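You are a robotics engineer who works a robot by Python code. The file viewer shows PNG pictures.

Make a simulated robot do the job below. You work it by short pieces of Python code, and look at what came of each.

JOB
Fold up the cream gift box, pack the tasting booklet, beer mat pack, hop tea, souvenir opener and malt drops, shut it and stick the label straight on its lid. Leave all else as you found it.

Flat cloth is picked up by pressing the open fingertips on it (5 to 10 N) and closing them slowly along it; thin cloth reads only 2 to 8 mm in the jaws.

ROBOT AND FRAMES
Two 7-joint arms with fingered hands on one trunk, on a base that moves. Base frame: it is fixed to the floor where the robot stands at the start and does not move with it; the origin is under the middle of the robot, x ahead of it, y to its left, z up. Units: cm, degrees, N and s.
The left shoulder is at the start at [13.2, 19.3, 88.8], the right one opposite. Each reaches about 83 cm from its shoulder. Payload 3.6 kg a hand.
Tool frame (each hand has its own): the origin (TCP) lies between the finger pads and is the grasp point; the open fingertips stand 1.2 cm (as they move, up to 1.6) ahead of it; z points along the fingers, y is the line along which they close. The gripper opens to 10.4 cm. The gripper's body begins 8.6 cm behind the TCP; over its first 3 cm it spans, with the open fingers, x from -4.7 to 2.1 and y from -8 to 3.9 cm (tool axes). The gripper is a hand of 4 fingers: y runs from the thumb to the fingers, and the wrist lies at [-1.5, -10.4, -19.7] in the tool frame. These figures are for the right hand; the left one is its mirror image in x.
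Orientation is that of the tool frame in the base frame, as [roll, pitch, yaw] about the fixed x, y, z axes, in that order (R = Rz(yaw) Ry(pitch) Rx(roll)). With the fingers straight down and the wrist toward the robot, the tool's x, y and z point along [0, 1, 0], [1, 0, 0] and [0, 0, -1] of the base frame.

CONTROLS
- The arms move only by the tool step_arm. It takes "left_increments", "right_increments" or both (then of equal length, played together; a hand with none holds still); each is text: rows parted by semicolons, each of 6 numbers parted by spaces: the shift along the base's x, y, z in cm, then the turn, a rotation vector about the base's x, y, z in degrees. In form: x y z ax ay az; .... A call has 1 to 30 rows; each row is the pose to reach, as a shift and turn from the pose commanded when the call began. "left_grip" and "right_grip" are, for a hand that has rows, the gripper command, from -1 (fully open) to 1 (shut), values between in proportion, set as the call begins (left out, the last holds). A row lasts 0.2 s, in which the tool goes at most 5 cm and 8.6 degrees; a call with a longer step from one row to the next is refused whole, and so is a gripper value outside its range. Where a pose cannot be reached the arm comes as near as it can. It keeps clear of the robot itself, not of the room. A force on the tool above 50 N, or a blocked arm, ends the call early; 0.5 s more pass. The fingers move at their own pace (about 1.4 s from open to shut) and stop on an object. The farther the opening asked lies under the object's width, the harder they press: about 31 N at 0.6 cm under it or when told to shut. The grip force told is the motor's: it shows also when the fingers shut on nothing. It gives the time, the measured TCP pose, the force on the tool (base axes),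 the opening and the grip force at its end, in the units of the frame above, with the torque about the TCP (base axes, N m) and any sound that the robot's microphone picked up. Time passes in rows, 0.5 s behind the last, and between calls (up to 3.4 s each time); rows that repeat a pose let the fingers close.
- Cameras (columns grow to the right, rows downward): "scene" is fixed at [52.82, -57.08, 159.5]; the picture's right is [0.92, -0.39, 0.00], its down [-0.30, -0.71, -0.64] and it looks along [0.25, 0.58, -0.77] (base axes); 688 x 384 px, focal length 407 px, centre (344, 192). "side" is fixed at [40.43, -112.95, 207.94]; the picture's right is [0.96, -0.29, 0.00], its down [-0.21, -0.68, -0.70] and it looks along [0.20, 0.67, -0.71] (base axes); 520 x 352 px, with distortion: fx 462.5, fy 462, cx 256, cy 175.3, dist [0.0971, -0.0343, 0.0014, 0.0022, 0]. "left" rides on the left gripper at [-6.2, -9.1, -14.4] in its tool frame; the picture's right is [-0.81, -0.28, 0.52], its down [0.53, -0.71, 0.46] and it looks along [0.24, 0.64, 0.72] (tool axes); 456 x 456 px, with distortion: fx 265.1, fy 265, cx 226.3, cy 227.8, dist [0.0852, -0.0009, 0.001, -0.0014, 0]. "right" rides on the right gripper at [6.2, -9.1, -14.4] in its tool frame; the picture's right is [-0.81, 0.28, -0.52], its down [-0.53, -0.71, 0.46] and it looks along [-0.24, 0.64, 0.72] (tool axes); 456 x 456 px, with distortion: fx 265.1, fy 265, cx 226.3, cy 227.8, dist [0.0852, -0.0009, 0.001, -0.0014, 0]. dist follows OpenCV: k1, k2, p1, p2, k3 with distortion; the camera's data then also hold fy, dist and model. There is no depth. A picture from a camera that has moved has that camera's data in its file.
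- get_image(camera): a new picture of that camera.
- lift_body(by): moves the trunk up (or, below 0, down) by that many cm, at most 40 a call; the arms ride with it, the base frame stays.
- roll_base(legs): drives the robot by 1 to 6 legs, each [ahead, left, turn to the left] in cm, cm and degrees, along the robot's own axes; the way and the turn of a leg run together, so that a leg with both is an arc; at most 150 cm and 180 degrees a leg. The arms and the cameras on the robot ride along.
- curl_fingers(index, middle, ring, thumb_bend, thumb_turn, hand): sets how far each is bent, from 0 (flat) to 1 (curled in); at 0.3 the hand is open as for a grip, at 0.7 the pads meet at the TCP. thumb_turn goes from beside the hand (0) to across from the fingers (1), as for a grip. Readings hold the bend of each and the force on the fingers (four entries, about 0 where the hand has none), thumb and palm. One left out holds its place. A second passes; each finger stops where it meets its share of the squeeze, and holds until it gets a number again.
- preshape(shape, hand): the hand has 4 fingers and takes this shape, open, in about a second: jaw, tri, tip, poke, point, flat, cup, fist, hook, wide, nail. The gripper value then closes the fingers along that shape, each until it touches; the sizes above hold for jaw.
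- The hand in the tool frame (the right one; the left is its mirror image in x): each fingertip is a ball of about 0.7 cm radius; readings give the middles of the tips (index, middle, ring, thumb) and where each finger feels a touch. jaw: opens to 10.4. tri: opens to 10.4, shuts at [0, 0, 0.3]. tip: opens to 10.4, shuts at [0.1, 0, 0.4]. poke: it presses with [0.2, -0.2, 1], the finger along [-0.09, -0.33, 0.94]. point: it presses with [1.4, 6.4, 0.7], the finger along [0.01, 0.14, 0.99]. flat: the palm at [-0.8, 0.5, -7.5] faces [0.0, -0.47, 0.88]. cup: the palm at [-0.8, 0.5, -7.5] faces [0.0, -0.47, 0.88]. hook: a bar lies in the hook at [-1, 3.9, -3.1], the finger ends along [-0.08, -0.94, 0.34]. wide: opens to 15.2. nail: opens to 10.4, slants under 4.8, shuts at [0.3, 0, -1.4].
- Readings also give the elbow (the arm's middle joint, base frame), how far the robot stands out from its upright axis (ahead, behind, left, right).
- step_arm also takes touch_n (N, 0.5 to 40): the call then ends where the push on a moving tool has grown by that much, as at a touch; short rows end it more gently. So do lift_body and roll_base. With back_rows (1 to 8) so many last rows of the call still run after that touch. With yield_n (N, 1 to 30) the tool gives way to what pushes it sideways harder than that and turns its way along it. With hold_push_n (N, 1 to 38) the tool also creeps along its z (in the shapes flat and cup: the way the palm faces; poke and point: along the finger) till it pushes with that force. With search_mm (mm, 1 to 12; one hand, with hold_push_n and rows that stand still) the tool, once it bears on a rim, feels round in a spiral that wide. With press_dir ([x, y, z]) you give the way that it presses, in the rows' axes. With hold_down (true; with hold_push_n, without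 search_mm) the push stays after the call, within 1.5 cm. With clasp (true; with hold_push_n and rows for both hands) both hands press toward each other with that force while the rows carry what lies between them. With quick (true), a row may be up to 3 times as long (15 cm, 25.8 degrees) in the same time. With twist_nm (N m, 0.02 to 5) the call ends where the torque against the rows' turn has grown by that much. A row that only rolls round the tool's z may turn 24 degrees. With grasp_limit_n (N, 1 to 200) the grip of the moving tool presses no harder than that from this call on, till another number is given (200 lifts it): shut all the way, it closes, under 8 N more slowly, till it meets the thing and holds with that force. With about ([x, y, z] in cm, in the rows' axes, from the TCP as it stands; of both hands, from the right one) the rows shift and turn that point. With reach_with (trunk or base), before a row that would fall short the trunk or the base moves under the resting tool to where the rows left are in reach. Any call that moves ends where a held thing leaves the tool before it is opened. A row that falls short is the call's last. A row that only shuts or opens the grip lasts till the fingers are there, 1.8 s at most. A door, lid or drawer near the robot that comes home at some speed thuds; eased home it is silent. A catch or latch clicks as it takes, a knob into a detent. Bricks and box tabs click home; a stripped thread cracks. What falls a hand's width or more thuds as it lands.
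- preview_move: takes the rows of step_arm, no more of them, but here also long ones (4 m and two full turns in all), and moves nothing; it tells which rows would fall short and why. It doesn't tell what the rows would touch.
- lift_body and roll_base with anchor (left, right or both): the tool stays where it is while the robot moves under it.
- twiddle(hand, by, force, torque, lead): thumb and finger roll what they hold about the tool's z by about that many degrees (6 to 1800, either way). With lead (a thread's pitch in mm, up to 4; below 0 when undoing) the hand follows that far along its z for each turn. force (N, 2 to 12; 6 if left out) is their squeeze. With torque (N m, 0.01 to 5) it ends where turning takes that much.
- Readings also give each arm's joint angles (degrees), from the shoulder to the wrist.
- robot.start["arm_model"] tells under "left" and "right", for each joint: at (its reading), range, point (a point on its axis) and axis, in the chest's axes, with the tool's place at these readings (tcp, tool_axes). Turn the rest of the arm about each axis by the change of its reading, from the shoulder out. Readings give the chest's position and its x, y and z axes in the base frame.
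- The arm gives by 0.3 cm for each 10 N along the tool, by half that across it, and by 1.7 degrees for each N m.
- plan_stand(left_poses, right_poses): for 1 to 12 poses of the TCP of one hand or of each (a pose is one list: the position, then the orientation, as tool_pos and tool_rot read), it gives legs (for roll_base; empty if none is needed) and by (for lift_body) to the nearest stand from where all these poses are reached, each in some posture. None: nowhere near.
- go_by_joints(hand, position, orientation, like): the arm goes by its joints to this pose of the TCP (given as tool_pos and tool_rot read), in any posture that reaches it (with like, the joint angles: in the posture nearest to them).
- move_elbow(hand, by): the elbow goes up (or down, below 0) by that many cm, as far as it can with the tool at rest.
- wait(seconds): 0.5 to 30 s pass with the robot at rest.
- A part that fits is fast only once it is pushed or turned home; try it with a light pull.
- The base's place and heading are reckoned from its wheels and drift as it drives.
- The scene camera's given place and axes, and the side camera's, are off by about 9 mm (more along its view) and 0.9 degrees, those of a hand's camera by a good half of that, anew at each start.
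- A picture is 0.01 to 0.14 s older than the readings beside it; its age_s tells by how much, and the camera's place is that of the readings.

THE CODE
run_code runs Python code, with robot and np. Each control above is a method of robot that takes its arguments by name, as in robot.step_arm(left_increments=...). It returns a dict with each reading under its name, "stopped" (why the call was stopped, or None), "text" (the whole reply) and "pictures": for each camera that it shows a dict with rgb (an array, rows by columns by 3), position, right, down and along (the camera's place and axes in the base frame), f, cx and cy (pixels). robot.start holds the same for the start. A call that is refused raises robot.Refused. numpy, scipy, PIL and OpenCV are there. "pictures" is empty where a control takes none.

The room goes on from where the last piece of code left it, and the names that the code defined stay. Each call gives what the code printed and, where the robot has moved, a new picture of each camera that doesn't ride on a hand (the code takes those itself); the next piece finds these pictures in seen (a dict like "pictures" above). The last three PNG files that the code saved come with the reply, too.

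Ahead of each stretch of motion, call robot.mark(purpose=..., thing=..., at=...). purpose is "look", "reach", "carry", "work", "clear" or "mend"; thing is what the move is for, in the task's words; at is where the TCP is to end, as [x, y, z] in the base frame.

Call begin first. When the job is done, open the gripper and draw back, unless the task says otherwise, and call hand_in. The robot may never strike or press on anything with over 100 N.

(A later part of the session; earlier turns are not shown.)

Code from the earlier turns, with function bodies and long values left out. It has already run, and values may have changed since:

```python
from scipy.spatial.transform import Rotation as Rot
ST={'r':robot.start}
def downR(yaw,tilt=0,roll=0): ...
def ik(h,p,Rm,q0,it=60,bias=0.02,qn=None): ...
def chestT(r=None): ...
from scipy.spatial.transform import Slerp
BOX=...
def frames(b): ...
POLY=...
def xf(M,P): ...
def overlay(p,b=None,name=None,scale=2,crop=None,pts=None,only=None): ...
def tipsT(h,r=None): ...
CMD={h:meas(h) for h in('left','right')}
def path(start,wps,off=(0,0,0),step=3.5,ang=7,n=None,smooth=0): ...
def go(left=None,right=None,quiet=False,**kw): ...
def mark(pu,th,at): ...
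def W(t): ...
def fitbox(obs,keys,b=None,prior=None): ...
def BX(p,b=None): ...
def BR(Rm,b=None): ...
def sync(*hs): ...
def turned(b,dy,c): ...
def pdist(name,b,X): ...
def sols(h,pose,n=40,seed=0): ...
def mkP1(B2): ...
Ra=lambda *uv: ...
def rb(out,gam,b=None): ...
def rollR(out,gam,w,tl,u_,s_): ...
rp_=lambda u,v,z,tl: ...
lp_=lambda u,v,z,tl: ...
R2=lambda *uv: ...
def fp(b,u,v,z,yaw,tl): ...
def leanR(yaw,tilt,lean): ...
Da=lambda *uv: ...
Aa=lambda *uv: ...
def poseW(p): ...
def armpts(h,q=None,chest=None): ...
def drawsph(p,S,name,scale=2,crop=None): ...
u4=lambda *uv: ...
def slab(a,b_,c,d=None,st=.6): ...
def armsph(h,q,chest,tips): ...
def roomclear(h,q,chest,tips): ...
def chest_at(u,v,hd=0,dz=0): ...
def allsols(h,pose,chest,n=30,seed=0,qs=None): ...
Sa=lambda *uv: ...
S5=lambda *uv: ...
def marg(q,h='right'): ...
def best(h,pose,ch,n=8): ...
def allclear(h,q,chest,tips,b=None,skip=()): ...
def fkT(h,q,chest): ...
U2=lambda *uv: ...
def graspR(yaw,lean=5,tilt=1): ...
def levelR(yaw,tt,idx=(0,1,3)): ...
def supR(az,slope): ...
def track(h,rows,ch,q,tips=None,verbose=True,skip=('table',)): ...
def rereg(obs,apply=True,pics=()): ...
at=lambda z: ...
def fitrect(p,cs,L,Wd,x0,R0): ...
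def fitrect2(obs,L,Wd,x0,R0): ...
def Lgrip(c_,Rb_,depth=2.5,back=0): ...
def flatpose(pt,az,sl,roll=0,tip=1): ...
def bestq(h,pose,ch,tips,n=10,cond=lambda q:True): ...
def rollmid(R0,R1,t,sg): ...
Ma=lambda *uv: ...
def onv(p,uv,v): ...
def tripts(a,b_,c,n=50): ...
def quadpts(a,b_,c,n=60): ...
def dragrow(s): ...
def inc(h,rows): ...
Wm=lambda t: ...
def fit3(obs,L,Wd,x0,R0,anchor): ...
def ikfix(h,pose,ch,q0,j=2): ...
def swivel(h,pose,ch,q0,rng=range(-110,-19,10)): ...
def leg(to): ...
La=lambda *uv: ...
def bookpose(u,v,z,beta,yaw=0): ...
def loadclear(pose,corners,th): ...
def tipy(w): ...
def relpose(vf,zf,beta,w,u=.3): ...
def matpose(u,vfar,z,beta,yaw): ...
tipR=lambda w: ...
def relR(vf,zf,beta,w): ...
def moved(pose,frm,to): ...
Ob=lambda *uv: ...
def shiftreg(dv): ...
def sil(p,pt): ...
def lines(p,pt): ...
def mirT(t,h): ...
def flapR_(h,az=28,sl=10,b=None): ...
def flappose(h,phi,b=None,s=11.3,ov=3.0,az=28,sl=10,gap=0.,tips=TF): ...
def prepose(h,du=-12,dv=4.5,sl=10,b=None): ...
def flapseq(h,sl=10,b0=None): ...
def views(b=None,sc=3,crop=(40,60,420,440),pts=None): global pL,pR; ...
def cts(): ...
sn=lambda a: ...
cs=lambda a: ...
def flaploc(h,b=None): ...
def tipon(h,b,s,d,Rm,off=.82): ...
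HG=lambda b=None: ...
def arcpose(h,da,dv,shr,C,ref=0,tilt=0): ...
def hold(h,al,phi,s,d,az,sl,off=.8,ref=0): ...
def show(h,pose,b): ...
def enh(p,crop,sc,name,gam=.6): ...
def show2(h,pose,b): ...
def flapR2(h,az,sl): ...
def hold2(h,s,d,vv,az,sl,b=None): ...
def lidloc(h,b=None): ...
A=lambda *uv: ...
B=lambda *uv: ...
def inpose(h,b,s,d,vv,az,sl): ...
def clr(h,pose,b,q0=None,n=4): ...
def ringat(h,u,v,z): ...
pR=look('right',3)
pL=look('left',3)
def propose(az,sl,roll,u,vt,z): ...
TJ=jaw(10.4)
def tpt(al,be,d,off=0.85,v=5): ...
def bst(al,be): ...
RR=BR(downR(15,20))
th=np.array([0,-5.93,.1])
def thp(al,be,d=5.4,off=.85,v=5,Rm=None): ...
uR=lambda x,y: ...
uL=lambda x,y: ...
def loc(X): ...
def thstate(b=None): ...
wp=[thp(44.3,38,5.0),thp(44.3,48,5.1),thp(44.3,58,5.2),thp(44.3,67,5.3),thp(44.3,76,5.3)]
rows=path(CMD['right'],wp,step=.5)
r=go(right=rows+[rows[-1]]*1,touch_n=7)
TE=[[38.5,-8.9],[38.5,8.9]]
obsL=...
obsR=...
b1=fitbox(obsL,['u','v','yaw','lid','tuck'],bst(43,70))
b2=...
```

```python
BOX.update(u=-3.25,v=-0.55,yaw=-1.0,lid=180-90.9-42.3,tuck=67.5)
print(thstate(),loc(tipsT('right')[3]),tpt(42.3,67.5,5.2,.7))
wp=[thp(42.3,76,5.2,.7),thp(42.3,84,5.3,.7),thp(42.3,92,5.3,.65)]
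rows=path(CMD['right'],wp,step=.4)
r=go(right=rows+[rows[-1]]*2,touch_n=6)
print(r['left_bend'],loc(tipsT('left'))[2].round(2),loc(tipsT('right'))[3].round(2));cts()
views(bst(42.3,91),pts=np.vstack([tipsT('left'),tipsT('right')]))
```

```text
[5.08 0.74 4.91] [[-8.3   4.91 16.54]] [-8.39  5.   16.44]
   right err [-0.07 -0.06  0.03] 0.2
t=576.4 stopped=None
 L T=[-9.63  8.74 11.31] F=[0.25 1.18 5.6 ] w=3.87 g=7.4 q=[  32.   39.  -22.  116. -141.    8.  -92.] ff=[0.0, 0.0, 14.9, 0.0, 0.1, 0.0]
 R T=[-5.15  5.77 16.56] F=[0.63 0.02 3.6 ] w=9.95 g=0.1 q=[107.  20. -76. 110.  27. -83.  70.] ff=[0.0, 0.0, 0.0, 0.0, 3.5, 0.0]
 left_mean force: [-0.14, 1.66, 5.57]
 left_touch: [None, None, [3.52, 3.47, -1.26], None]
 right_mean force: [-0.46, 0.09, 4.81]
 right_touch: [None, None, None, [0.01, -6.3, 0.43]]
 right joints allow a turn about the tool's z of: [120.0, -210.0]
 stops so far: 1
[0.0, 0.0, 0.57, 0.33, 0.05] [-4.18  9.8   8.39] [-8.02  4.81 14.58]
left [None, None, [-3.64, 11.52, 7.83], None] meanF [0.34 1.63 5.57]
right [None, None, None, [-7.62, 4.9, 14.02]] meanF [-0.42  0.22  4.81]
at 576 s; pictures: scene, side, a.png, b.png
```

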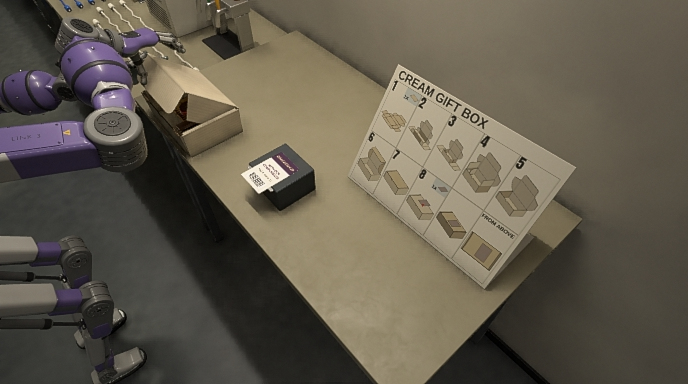

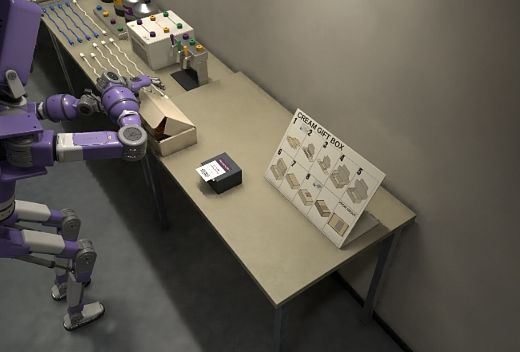

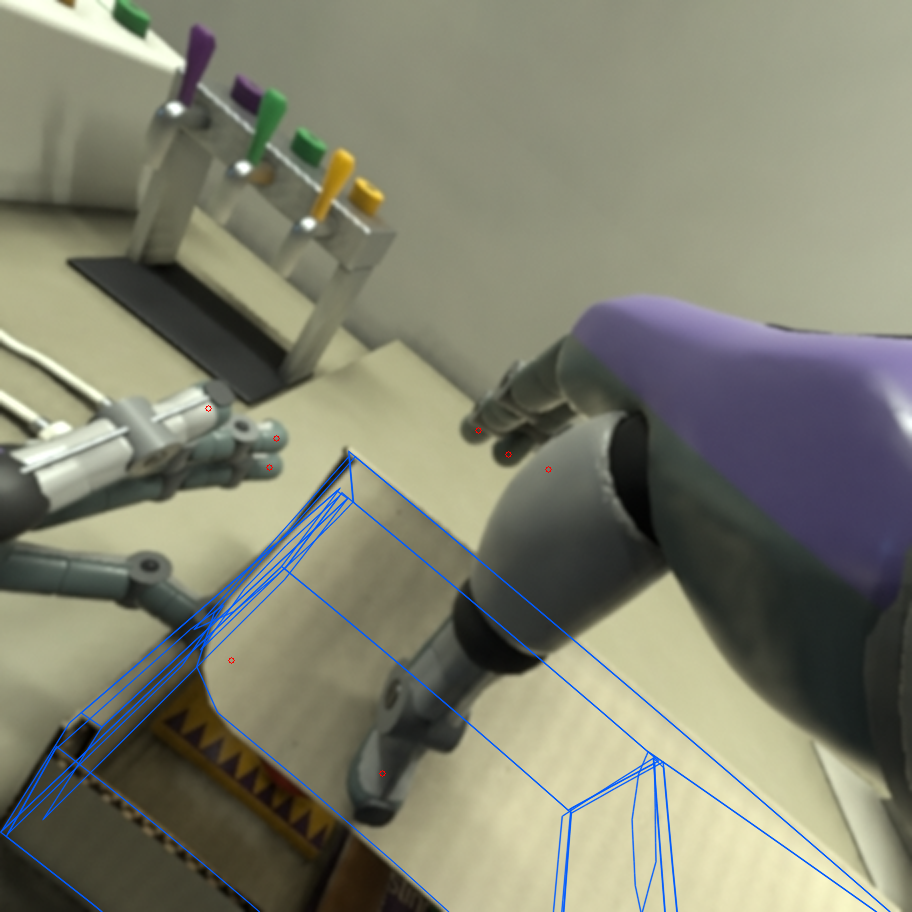

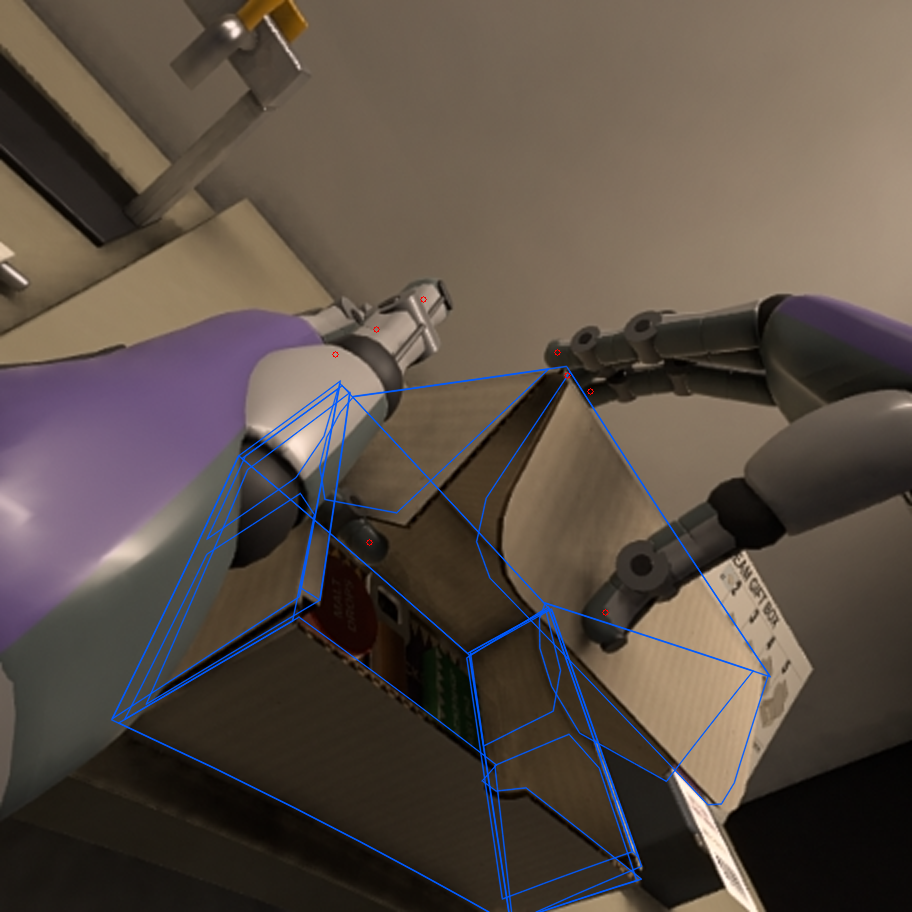

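```python
qR=np.array(ST['r']['right_joint angles']);chN=chestT()
print(ST['r']['right_fingertips'])
for yaw,tilt in((15,30),(15,40),(20,40),(20,50)):
    Rm=BR(downR(yaw,tilt));q=qR
    for al,be in((42,99),(34,98),(26,98),(20,92)):
        p=BX(tpt(al,be,5.2,.7))-Rm@th;q,e=ik('right',chN[1].T@(p-chN[0]),chN[1].T@Rm,q);print(yaw,tilt,'  ',al,be,q.round(0),round(e,1),allclear('right',q,chN,TJ,bst(al,be)))
```

```text
[[0.58, 5.9, 0.3], [-1.08, 5.89, 0.46], [-2.82, 6.0, -0.06], [0.01, -6.49, -0.23]]
15 30    42 99 [105.  23. -79. 115.  14. -80.  74.] 0.0 [(-0.1, 'tuck', 'th'), (3.2, 'lid', 'th'), (5.5, 'flapL', 'idx')]
15 30    34 98 [102.  23. -81. 116.  11. -80.  76.] 0.0 [(-0.1, 'tuck', 'th'), (2.7, 'lid', 'thP'), (3.6, 'front', 'th')]
15 30    26 98 [100.  23. -83. 116.   7. -79.  77.] 0.0 [(-0.1, 'tuck', 'th'), (1.3, 'front', 'th'), (2.0, 'lid', 'thP')]
15 30    20 92 [ 98.  23. -84. 117.   5. -79.  78.] 0.0 [(-0.2, 'front', 'th'), (-0.1, 'tuck', 'th'), (2.0, 'lid', 'thP')]
15 40    42 99 [102.  25. -82. 120.  -0. -80.  79.] 0.0 [(-0.1, 'tuck', 'th'), (3.7, 'lid', 'th'), (5.7, 'flapL', 'th')]
15 40    34 98 [100.  25. -84. 120.  -4. -80.  81.] 0.0 [(-0.1, 'tuck', 'th'), (3.3, 'lid', 'th'), (3.6, 'front', 'th')]
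15 40    26 98 [ 97.  25. -86. 120.  -8. -79.  82.] 0.0 [(-0.1, 'tuck', 'th'), (1.4, 'front', 'th'), (2.8, 'lid', 'thP')]
15 40    20 92 [ 96.  25. -87. 120. -10. -79.  83.] 0.0 [(-0.2, 'front', 'th'), (-0.1, 'tuck', 'th'), (2.8, 'lid', 'thP')]
20 40    42 99 [101.  27. -81. 120.   1. -73.  77.] 0.0 [(-0.1, 'tuck', 'th'), (3.7, 'lid', 'th'), (5.5, 'flapL', 'idx')]
20 40    34 98 [ 99.  27. -83. 121.  -3. -73.  78.] 0.0 [(-0.1, 'tuck', 'th'), (3.3, 'lid', 'th'), (3.6, 'front', 'th')]
20 40    26 98 [ 96.  27. -84. 120.  -7. -72.  80.] 0.0 [(-0.1, 'tuck', 'th'), (1.4, 'front', 'th'), (2.8, 'lid', 'thP')]
20 40    20 92 [ 94.  27. -86. 120.  -9. -72.  81.] 0.0 [(-0.2, 'front', 'th'), (-0.1, 'tuck', 'th'), (2.8, 'lid', 'thP')]
20 50    42 99 [ 98.  29. -84. 123. -15. -72.  82.] 0.0 [(-0.1, 'tuck', 'th'), (4.1, 'lid', 'th'), (5.7, 'flapL', 'th')]
20 50    34 98 [ 95.  29. -86. 123. -19. -72.  84.] 0.0 [(-0.1, 'tuck', 'th'), (3.6, 'front', 'th'), (3.8, 'lid', 'th')]
20 50    26 98 [ 92.  29. -87. 122. -23. -71.  85.] 0.0 [(-0.1, 'tuck', 'th'), (1.4, 'front', 'th'), (3.4, 'lid', 'th')]
20 50    20 92 [ 91.  29. -89. 122. -26. -72.  86.] 0.0 [(-0.2, 'front', 'th'), (-0.1, 'tuck', 'th'), (3.4, 'lid', 'th')]
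at 576 s; pictures: none, as the robot has not moved
```

```python
th=np.array([0,-6.52,-.25])
print(thstate(bst(42.3,86)))
RR2=BR(downR(15,34));sl=Slerp([0,1],Rot.from_matrix([RR,RR2]))
wp=[thp(42.3,be,5.55,.7,4.8,sl(t).as_matrix()) for be,t in((90,.33),(94,.66),(98,1))]
rows=path(CMD['right'],wp,off=(0,0,0),step=.4,ang=2)
r=go(right=rows+[rows[-1]]*2,touch_n=6)
print(r['right_fingertips'],loc(tipsT('left'))[2].round(2),loc(tipsT('right'))[3].round(2),thstate(bst(42.3,98)));cts()
views(bst(42.3,98),pts=np.vstack([tipsT('left'),tipsT('right')]))
```

```text
[5.74 0.7  4.81]
   right err [-0.07 -0.01  0.08] 0.2
t=578.7 stopped=None
 L T=[-9.63  8.78 11.5 ] F=[0.72 2.08 5.4 ] w=3.87 g=3.7 q=[  32.   39.  -22.  116. -141.    8.  -92.] ff=[0.0, 0.1, 7.3, 0.1, 0.1, 0.0]
 R T=[-4.95  5.71 17.35] F=[-1.71  1.97  2.7 ] w=9.95 g=0.1 q=[103.  24. -80. 117.   8. -79.  76.] ff=[0.1, 0.0, 0.1, 0.0, 3.3, 0.1]
 left_mean force: [-0.09, 1.7, 5.9]
 left_touch: [None, None, [3.62, 3.54, -1.15], None]
 right_mean force: [-2.45, 0.27, 1.95]
 right_touch: [None, None, None, [-0.16, -6.38, 0.3]]
 right joints allow a turn about the tool's z of: [80.0, -70.0]
 stops so far: 1
[[0.58, 5.9, 0.3], [-1.08, 5.89, 0.46], [-2.82, 6.0, -0.06], [0.04, -6.57, -0.17]] [-4.18  9.84  8.58] [-7.18  4.84 13.83] [5.62 0.77 4.84]
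left [None, None, [-3.54, 11.48, 7.92], None] meanF [0.4  1.66 5.9 ]
right [None, None, None, [-6.73, 4.76, 13.54]] meanF [-2.27  0.96  1.95]
at 579 s; pictures: scene, side, a.png, b.png
```

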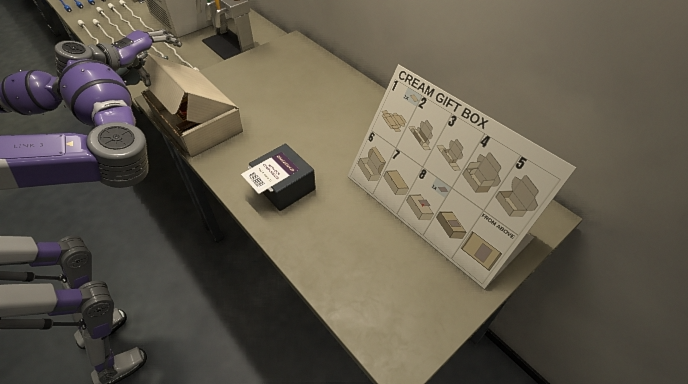

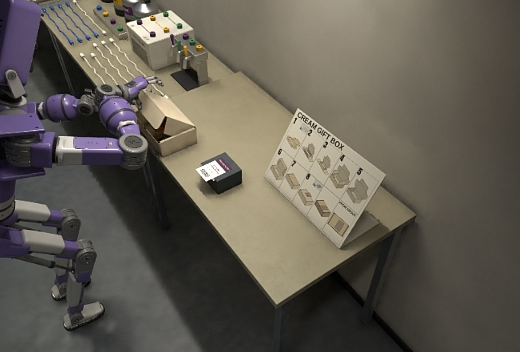

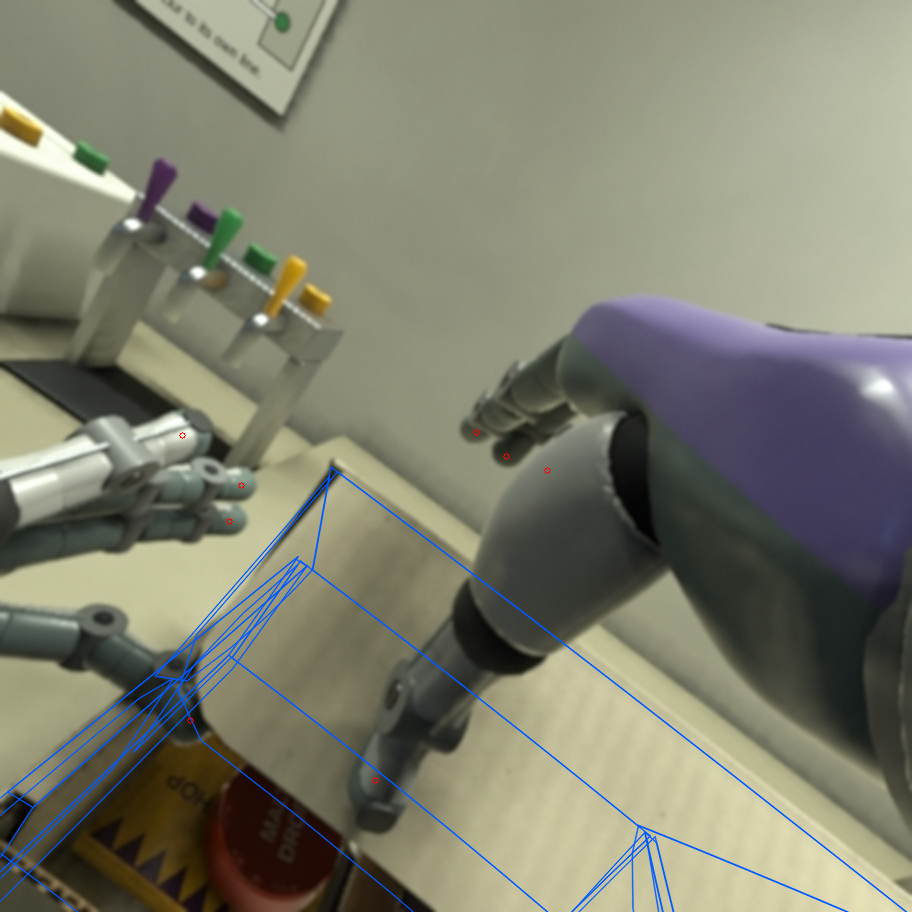

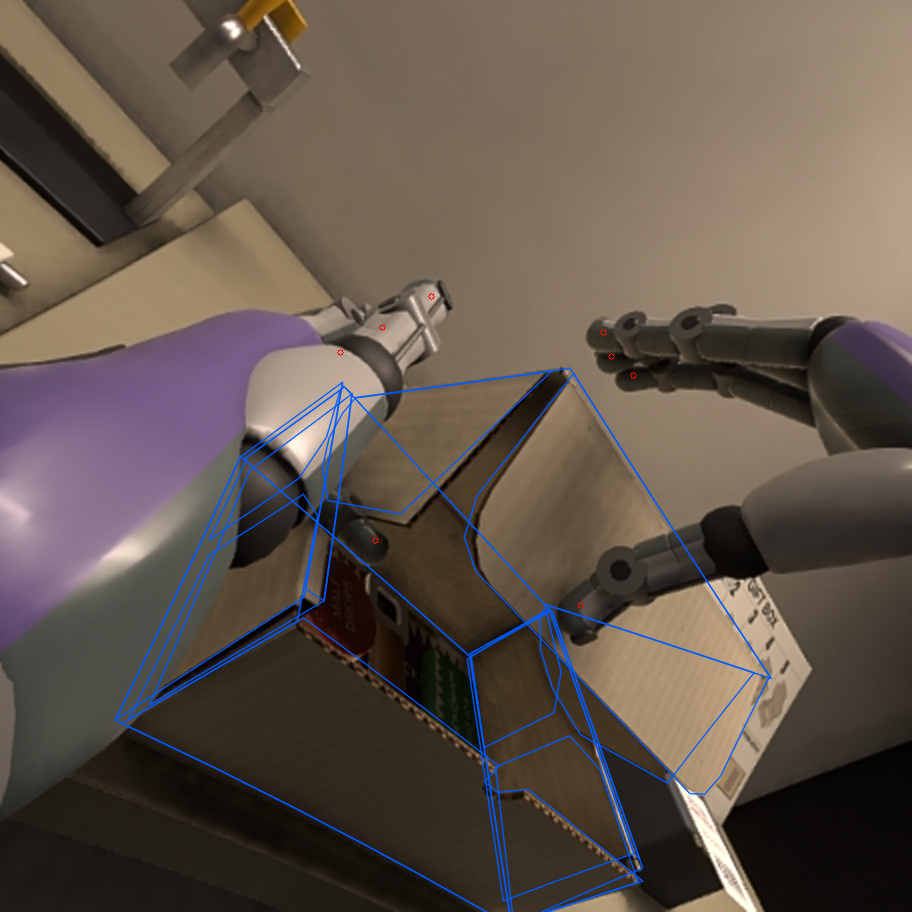

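```python
print(POLY['s1L'],POLY['outL'])
th=np.array([0,-6.25,-.05])
pb=thp(42.8,87,5.55,.7,4.8,RR2)
mark('work','cream gift box (close the lid, tuck in front)',thp(26,98,5.5,.7,4.8,RR2)[0])
rows=path(CMD['right'],[pb],step=.5)
r=go(right=rows+[rows[-1]]*1)
print(r['right_fingertips'],loc(tipsT('left'))[2].round(2),loc(tipsT('right'))[3].round(2));cts()
views(bst(42.8,87),pts=np.vstack([tipsT('left'),tipsT('right')]))
```

```text
[(-7.75, 19.8), (7.75, 19.8), (7.75, 20.55), (-7.75, 20.55)] [(-8.1, 12.05), (8.1, 12.05), (8.1, 19.8), (-8.1, 19.8)]
   right err [ 0.09 -0.03  0.  ] 0.3
t=579.5 stopped=None
 L T=[-9.62  8.78 11.49] F=[0.21 1.4  6.3 ] w=3.87 g=3.7 q=[  32.   39.  -22.  116. -141.    8.  -92.] ff=[0.0, 0.1, 7.0, 0.0, 0.0, 0.0]
 R T=[-5.78  5.62 18.21] F=[-0.55  1.31  1.6 ] w=9.95 g=0.1 q=[104.  24. -79. 119.   9. -81.  76.] ff=[0.0, 0.0, 0.0, 0.1, 1.7, 0.0]
 left_touch: [None, None, [3.57, 3.5, -1.17], None]
 right_touch: [None, None, None, [-0.15, -6.33, 0.48]]
 right joints allow a turn about the tool's z of: [80.0, -70.0]
 stops so far: 1
[[0.58, 5.9, 0.3], [-1.08, 5.89, 0.46], [-2.82, 6.0, -0.06], [-0.02, -6.6, -0.22]] [-4.16  9.83  8.58] [-8.04  4.69 14.69]
left [None, None, [-3.56, 11.48, 7.97], None] meanF [0.21 1.4  6.3 ]
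right [None, None, None, [-7.41, 4.72, 14.26]] meanF [-0.55  1.31  1.6 ]
at 580 s; pictures: scene, side, a.png, b.png
```

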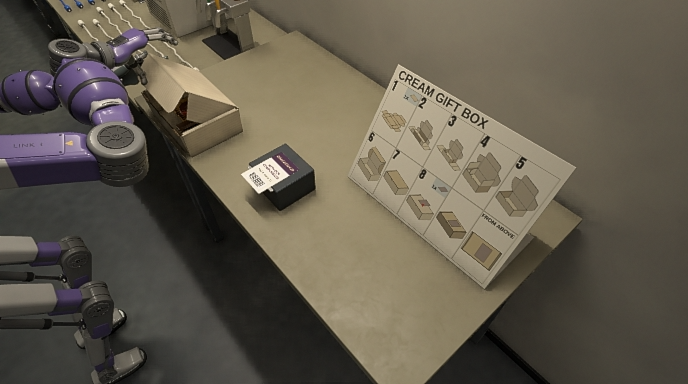

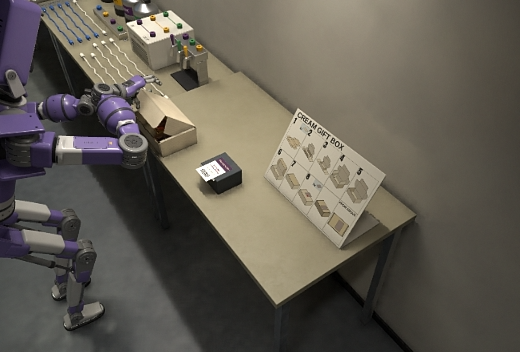

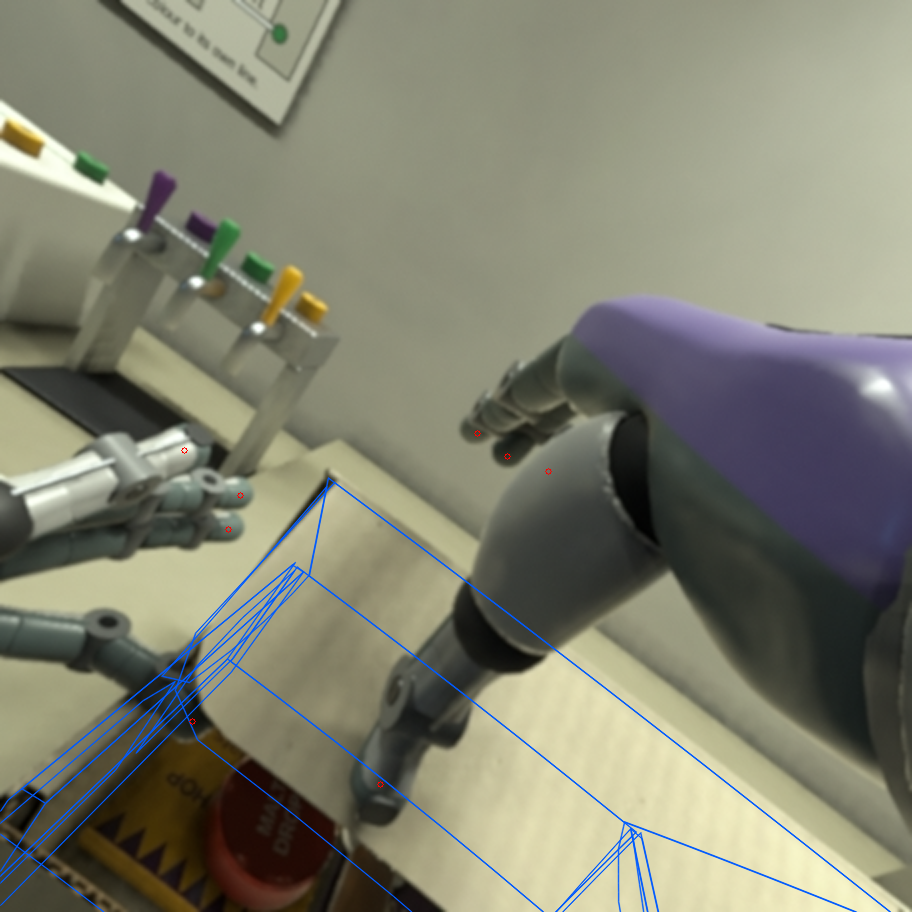

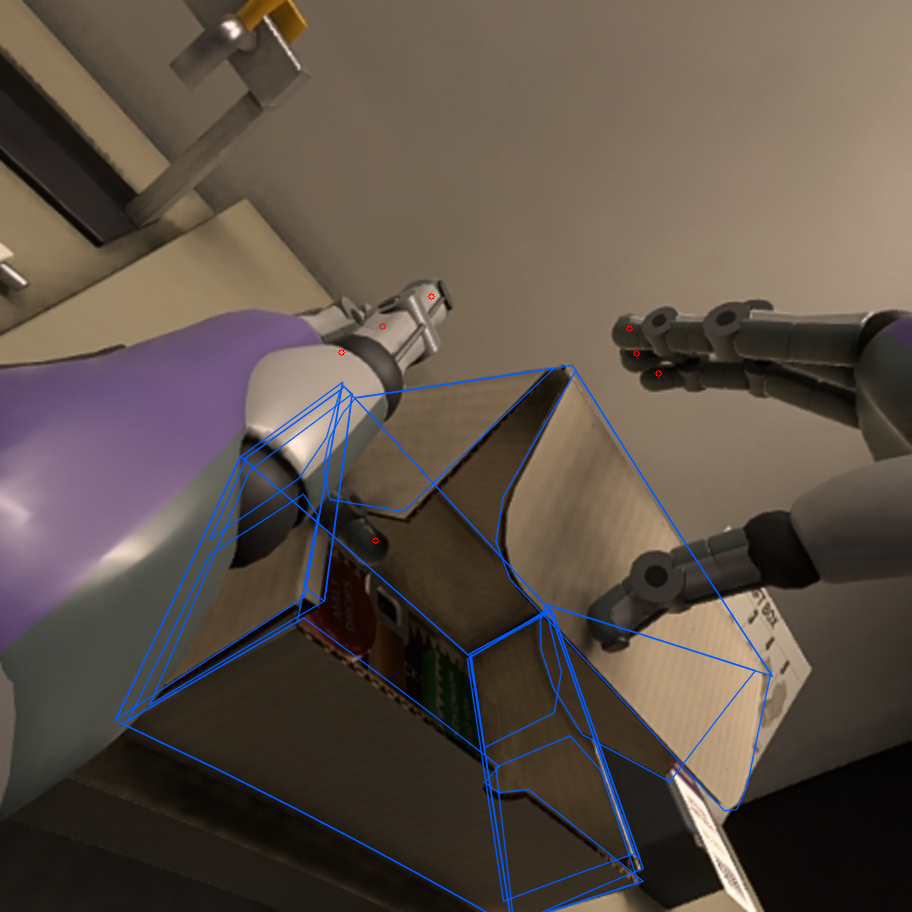

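```python
tr=np.array(ST['r']['left_fingertips'][2]);print(tr)
p,Rm=CMD['left'];t0=loc(p+Rm@tr)[0];print(t0)
tr=np.array([2.72,2.6,.1])
rows=path(CMD['left'],[(BX([t0[0]-.1,t0[1],8.75]),Rm),(BX([t0[0]-.8,t0[1]+.3,9.2]),Rm),(BX([-6.8,11.7,9.2]),Rm)],off=tr,step=.9)
r=go(left=rows+[rows[-1]])
print(r['left_fingertips'][2],loc(tipsT('left'))[2].round(2),loc(tipsT('right'))[3].round(2));cts()
views(bst(42.8,87),pts=np.vstack([tipsT('left'),tipsT('right')]))
```

```text
[2.95 2.4  0.19]
[-4.13  9.74  8.11]
   left err [-0.12 -0.04  0.13] 0.2
t=581.0 stopped=None
 L T=[-12.48  10.51  12.04] F=[-0.61  0.39 -1.4 ] w=3.87 g=0.0 q=[  25.   43.  -17.  122. -140.    8.  -91.]
 R T=[-5.96  5.64 18.12] F=[-1.72  1.24  1.1 ] w=9.95 g=0.1 q=[104.  24. -80. 119.   9. -81.  76.] ff=[0.1, 0.0, 0.0, 0.0, 1.9, 0.1]
 right_touch: [None, None, None, [-0.21, -6.42, 0.48]]
 left joints allow a turn about the tool's z of: [130.0, -360.0]
 stops so far: 1
[3.06, 2.31, 0.23] [-7.16 11.44  8.98] [-7.99  4.62 14.74]
left [] meanF [-0.61  0.39 -1.4 ]
right [None, None, None, [-7.65, 4.64, 14.13]] meanF [-1.72  1.24  1.1 ]
at 581 s; pictures: scene, side, a.png, b.png
```

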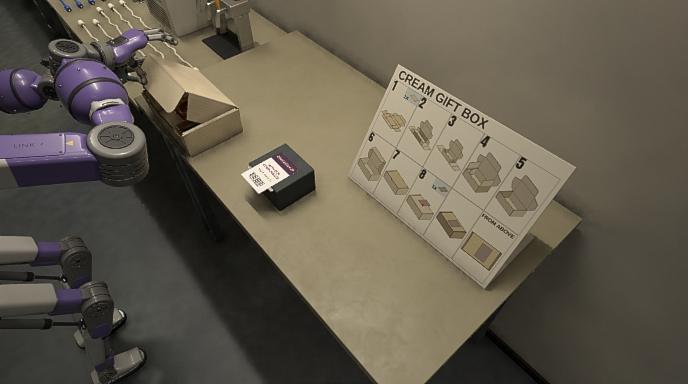

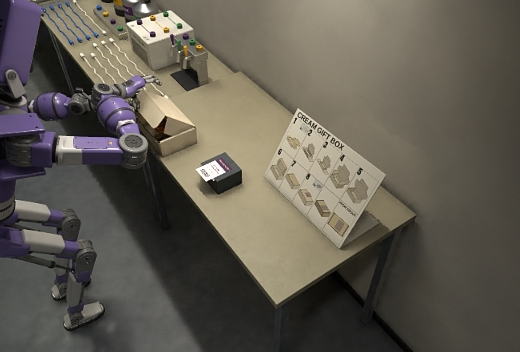

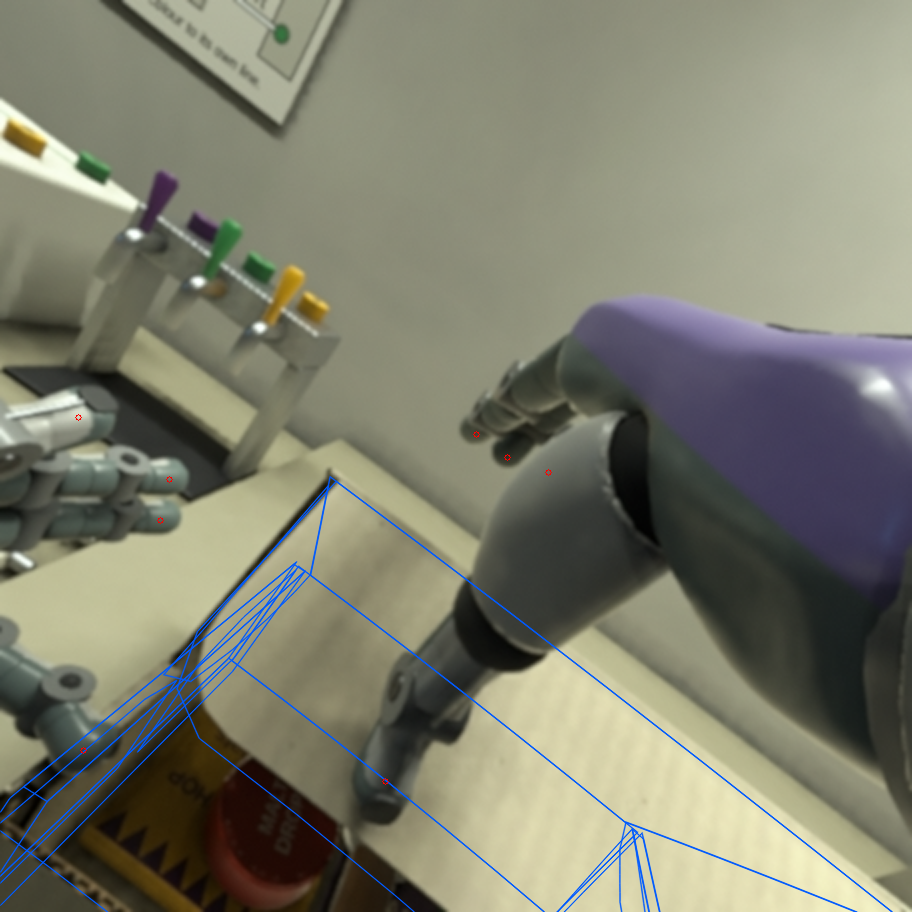

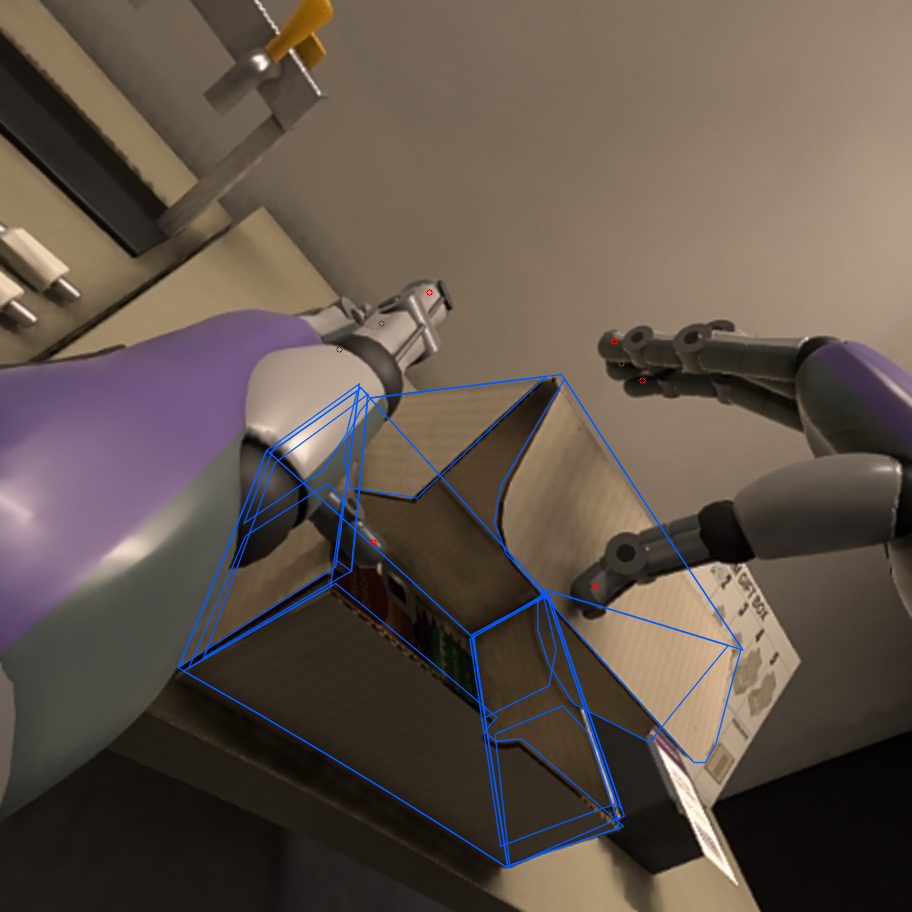

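```python
t=tipsT('left')[2];tl=loc(t)[0]
pts=np.array([t]+[BX([u_,v_,7.9]) for u_ in(-7.75,-6.8,-4,-2) for v_ in(11.2,12.2)])
enh(pR,(0,290,130,456),7,'a.png',.8)
overlay(pR,bst(42.8,87),'b.png',7,(0,290,130,456),pts,only=['front'])
overlay(pL,bst(42.8,87),'c.png',6,(120,215,260,345),pts,only=['front']);
```

```text
at 581 s; pictures: a.png, b.png, c.png
```

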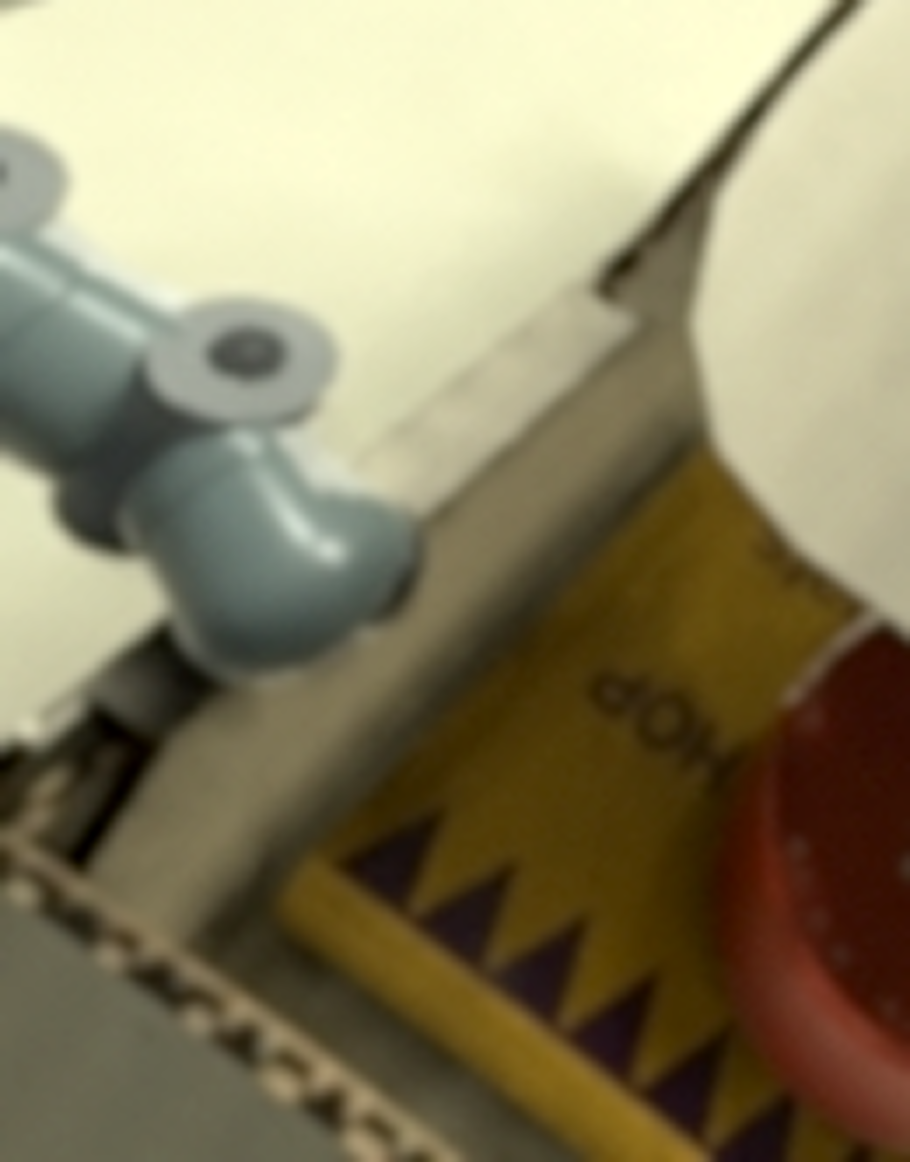

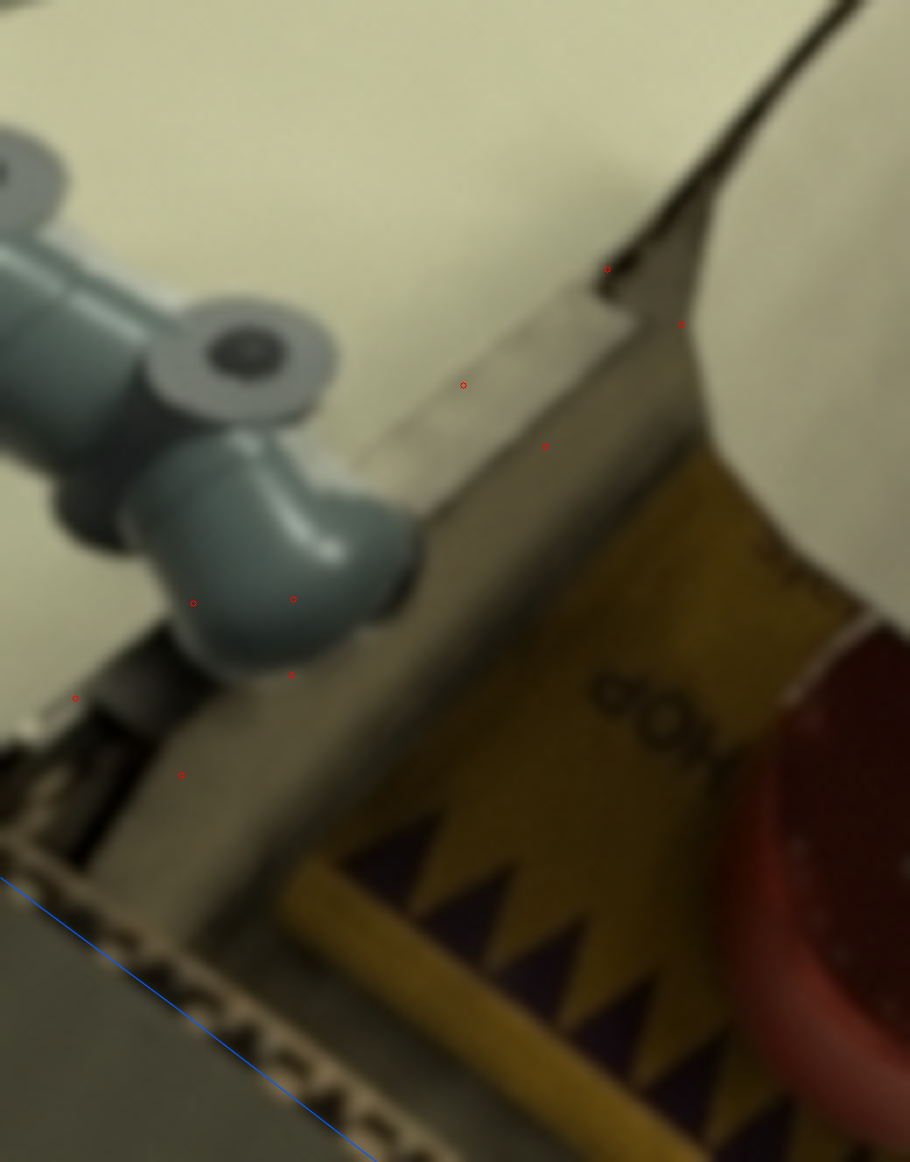

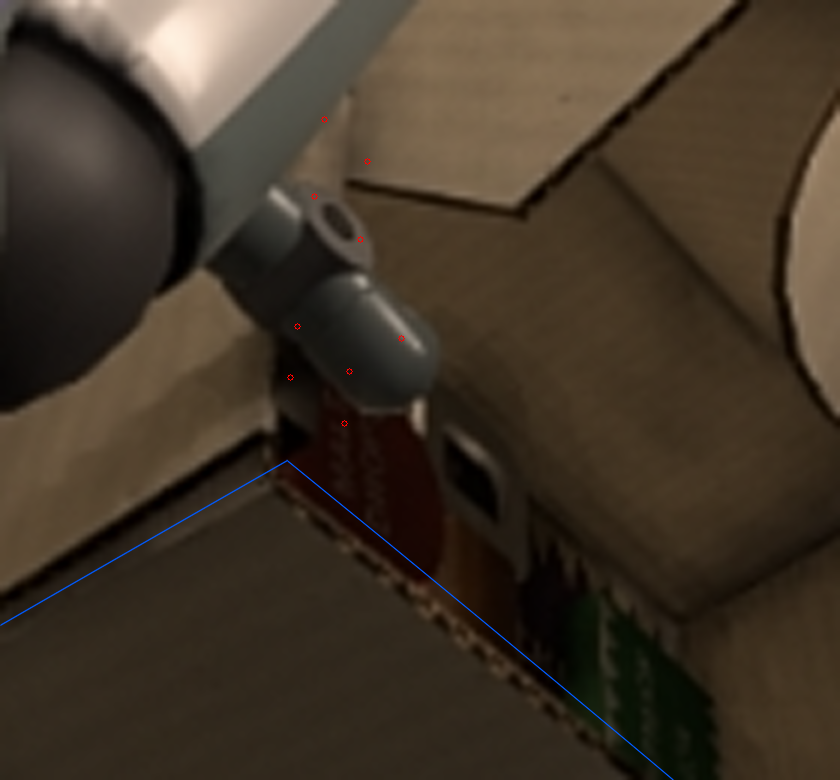

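```python
BOX.update(u=-3.05,v=-0.4,lid=180-90.9-42.8,tuck=87)
tr=np.array(ST['r']['left_fingertips'][2]);sync('left');p,Rm=CMD['left']
rows=path(CMD['left'],[(BX([-6.85,11.75,8.9]),Rm),(BX([-6.85,11.75,7.9]),Rm)],off=tr,step=.14)
r=go(left=rows,touch_n=4.5)
print(r['left_fingertips'][2],loc(tipsT('left'))[2].round(2));cts()
r=robot.wait(seconds=.5);ST['r']=r;print(r['left_fingertips'][2],loc(tipsT('left'))[2].round(2));cts()
```

```text
left err [-0.06  0.06  0.36] 0.6
t=584.2 stopped=stopped in row 13 (left hand): the force on the tool changed by as much as was asked; the commanded pose now lies on the row's line, as far along as the tool got
 L T=[-12.02  11.03  11.32] F=[0.22 0.04 2.9 ] w=3.87 g=1.0 q=[  26.   44.  -19.  120. -139.    5.  -92.] ff=[0.1, 0.1, 2.2, 0.0, 0.0, 0.1]
 R T=[-5.99  5.63 18.12] F=[-1.42 -0.21  0.8 ] w=9.95 g=0.0 q=[104.  24. -80. 119.   9. -81.  76.] ff=[0.0, 0.0, 0.1, 0.1, 1.6, 0.0]
 left_touch: [None, None, [3.5, 2.23, 0.11], None]
 right_touch: [None, None, None, [-0.2, -6.39, 0.38]]
 left joints allow a turn about the tool's z of: [130.0, -360.0]
 stops so far: 1
 stopped in row 13 (left hand): the force on the tool changed by as much as was asked; the commanded pose now lies on the row's line, as far along as the tool got
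[2.88, 2.35, 0.22] [-6.84 11.83  8.46]
left [None, None, [-6.99, 11.9, 7.84], None] meanF [0.22 0.04 2.9 ]
right [None, None, None, [-7.91, 4.48, 14.23]] meanF [-1.42 -0.21  0.8 ]
[2.88, 2.35, 0.22] [-6.94 11.69  8.49]
left [None, None, [-6.99, 11.67, 8.03], None] meanF [-0.41  0.44  2.76]
right [None, None, None, [-7.89, 4.46, 14.23]] meanF [-1.46  0.09  1.04]
at 585 s; pictures: scene, side
```

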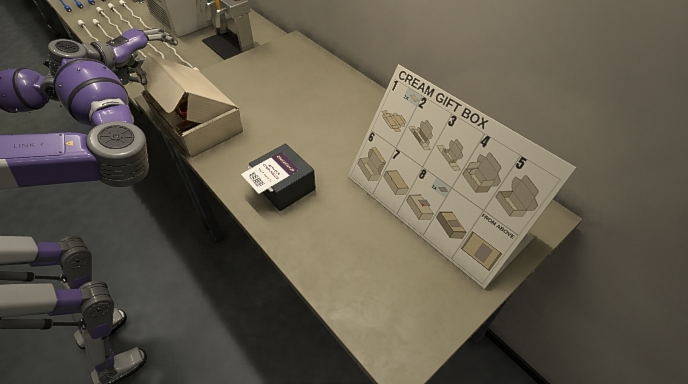

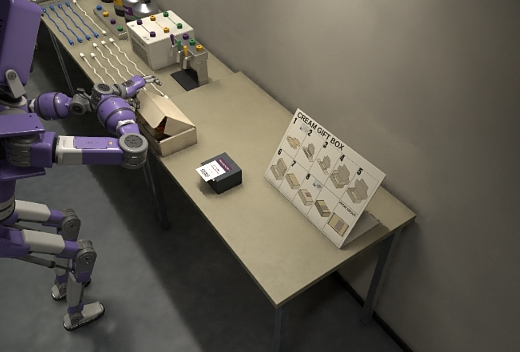

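```python
sync('left');p,Rm=CMD['left']
th=np.array([0,-6.57,-.2]);print(thstate(),loc(tipsT('right'))[3])
RR3=BR(downR(15,40));sl=Slerp([0,1],Rot.from_matrix([RR2,RR3]))
wp=[thp(al,be,5.7,.72,4.6,sl(t).as_matrix()) for al,be,t in((39,89,.3),(35,92,.65),(31,95,1))]
rowsR=[CMD['right']]*2+path(CMD['right'],wp,step=.5,ang=2)
rowsL=[(p+[0,0,-.12],Rm),(p+[0,0,-.22],Rm)]
r=go(left=rowsL,right=rowsR+[rowsR[-1]]*2)
print(r['right_fingertips'][3],loc(tipsT('left'))[2].round(2),loc(tipsT('right'))[3].round(2),thstate(bst(31,95)));cts()
views(bst(31,95),pts=np.vstack([tipsT('left'),tipsT('right')]))
```

```text
[6.05 0.98 4.44] [-8.32  4.44 14.62]
   left err [0.09 0.16 0.11] 0.2
   right err [-0.06 -0.06  0.09] 0.5
t=586.9 stopped=None
 L T=[-12.    11.06  11.26] F=[1.11 0.92 5.6 ] w=3.87 g=2.4 q=[  26.   44.  -19.  120. -139.    5.  -92.] ff=[0.1, 0.0, 5.4, 0.0, 0.0, 0.0]
 R T=[-6.37  5.53 14.94] F=[-2.12 -0.1   1.7 ] w=9.95 g=0.0 q=[ 98.  25. -84. 120.  -5. -79.  80.] ff=[0.0, 0.0, 0.0, 0.0, 2.6, 0.0]
 left_mean force: [0.31, 0.53, 5.33]
 left_touch: [None, None, [3.45, 2.39, 0.31], None]
 right_mean force: [-1.62, -1.22, 1.59]
 right_touch: [None, None, None, [-0.24, -6.37, 0.31]]
 left joints allow a turn about the tool's z of: [130.0, -360.0]
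 right joints allow a turn about the tool's z of: [90.0, -360.0]
 stops so far: 1
[0.04, -6.61, -0.25] [-6.85 11.86  8.39] [-8.51  4.58 10.92] [5.66 0.94 4.58]
left [None, None, [-6.78, 11.79, 7.82], None] meanF [0.45 0.42 5.33]
right [None, None, None, [-7.92, 4.45, 10.64]] meanF [-1.9  -0.71  1.59]
at 587 s; pictures: scene, side, a.png, b.png
```

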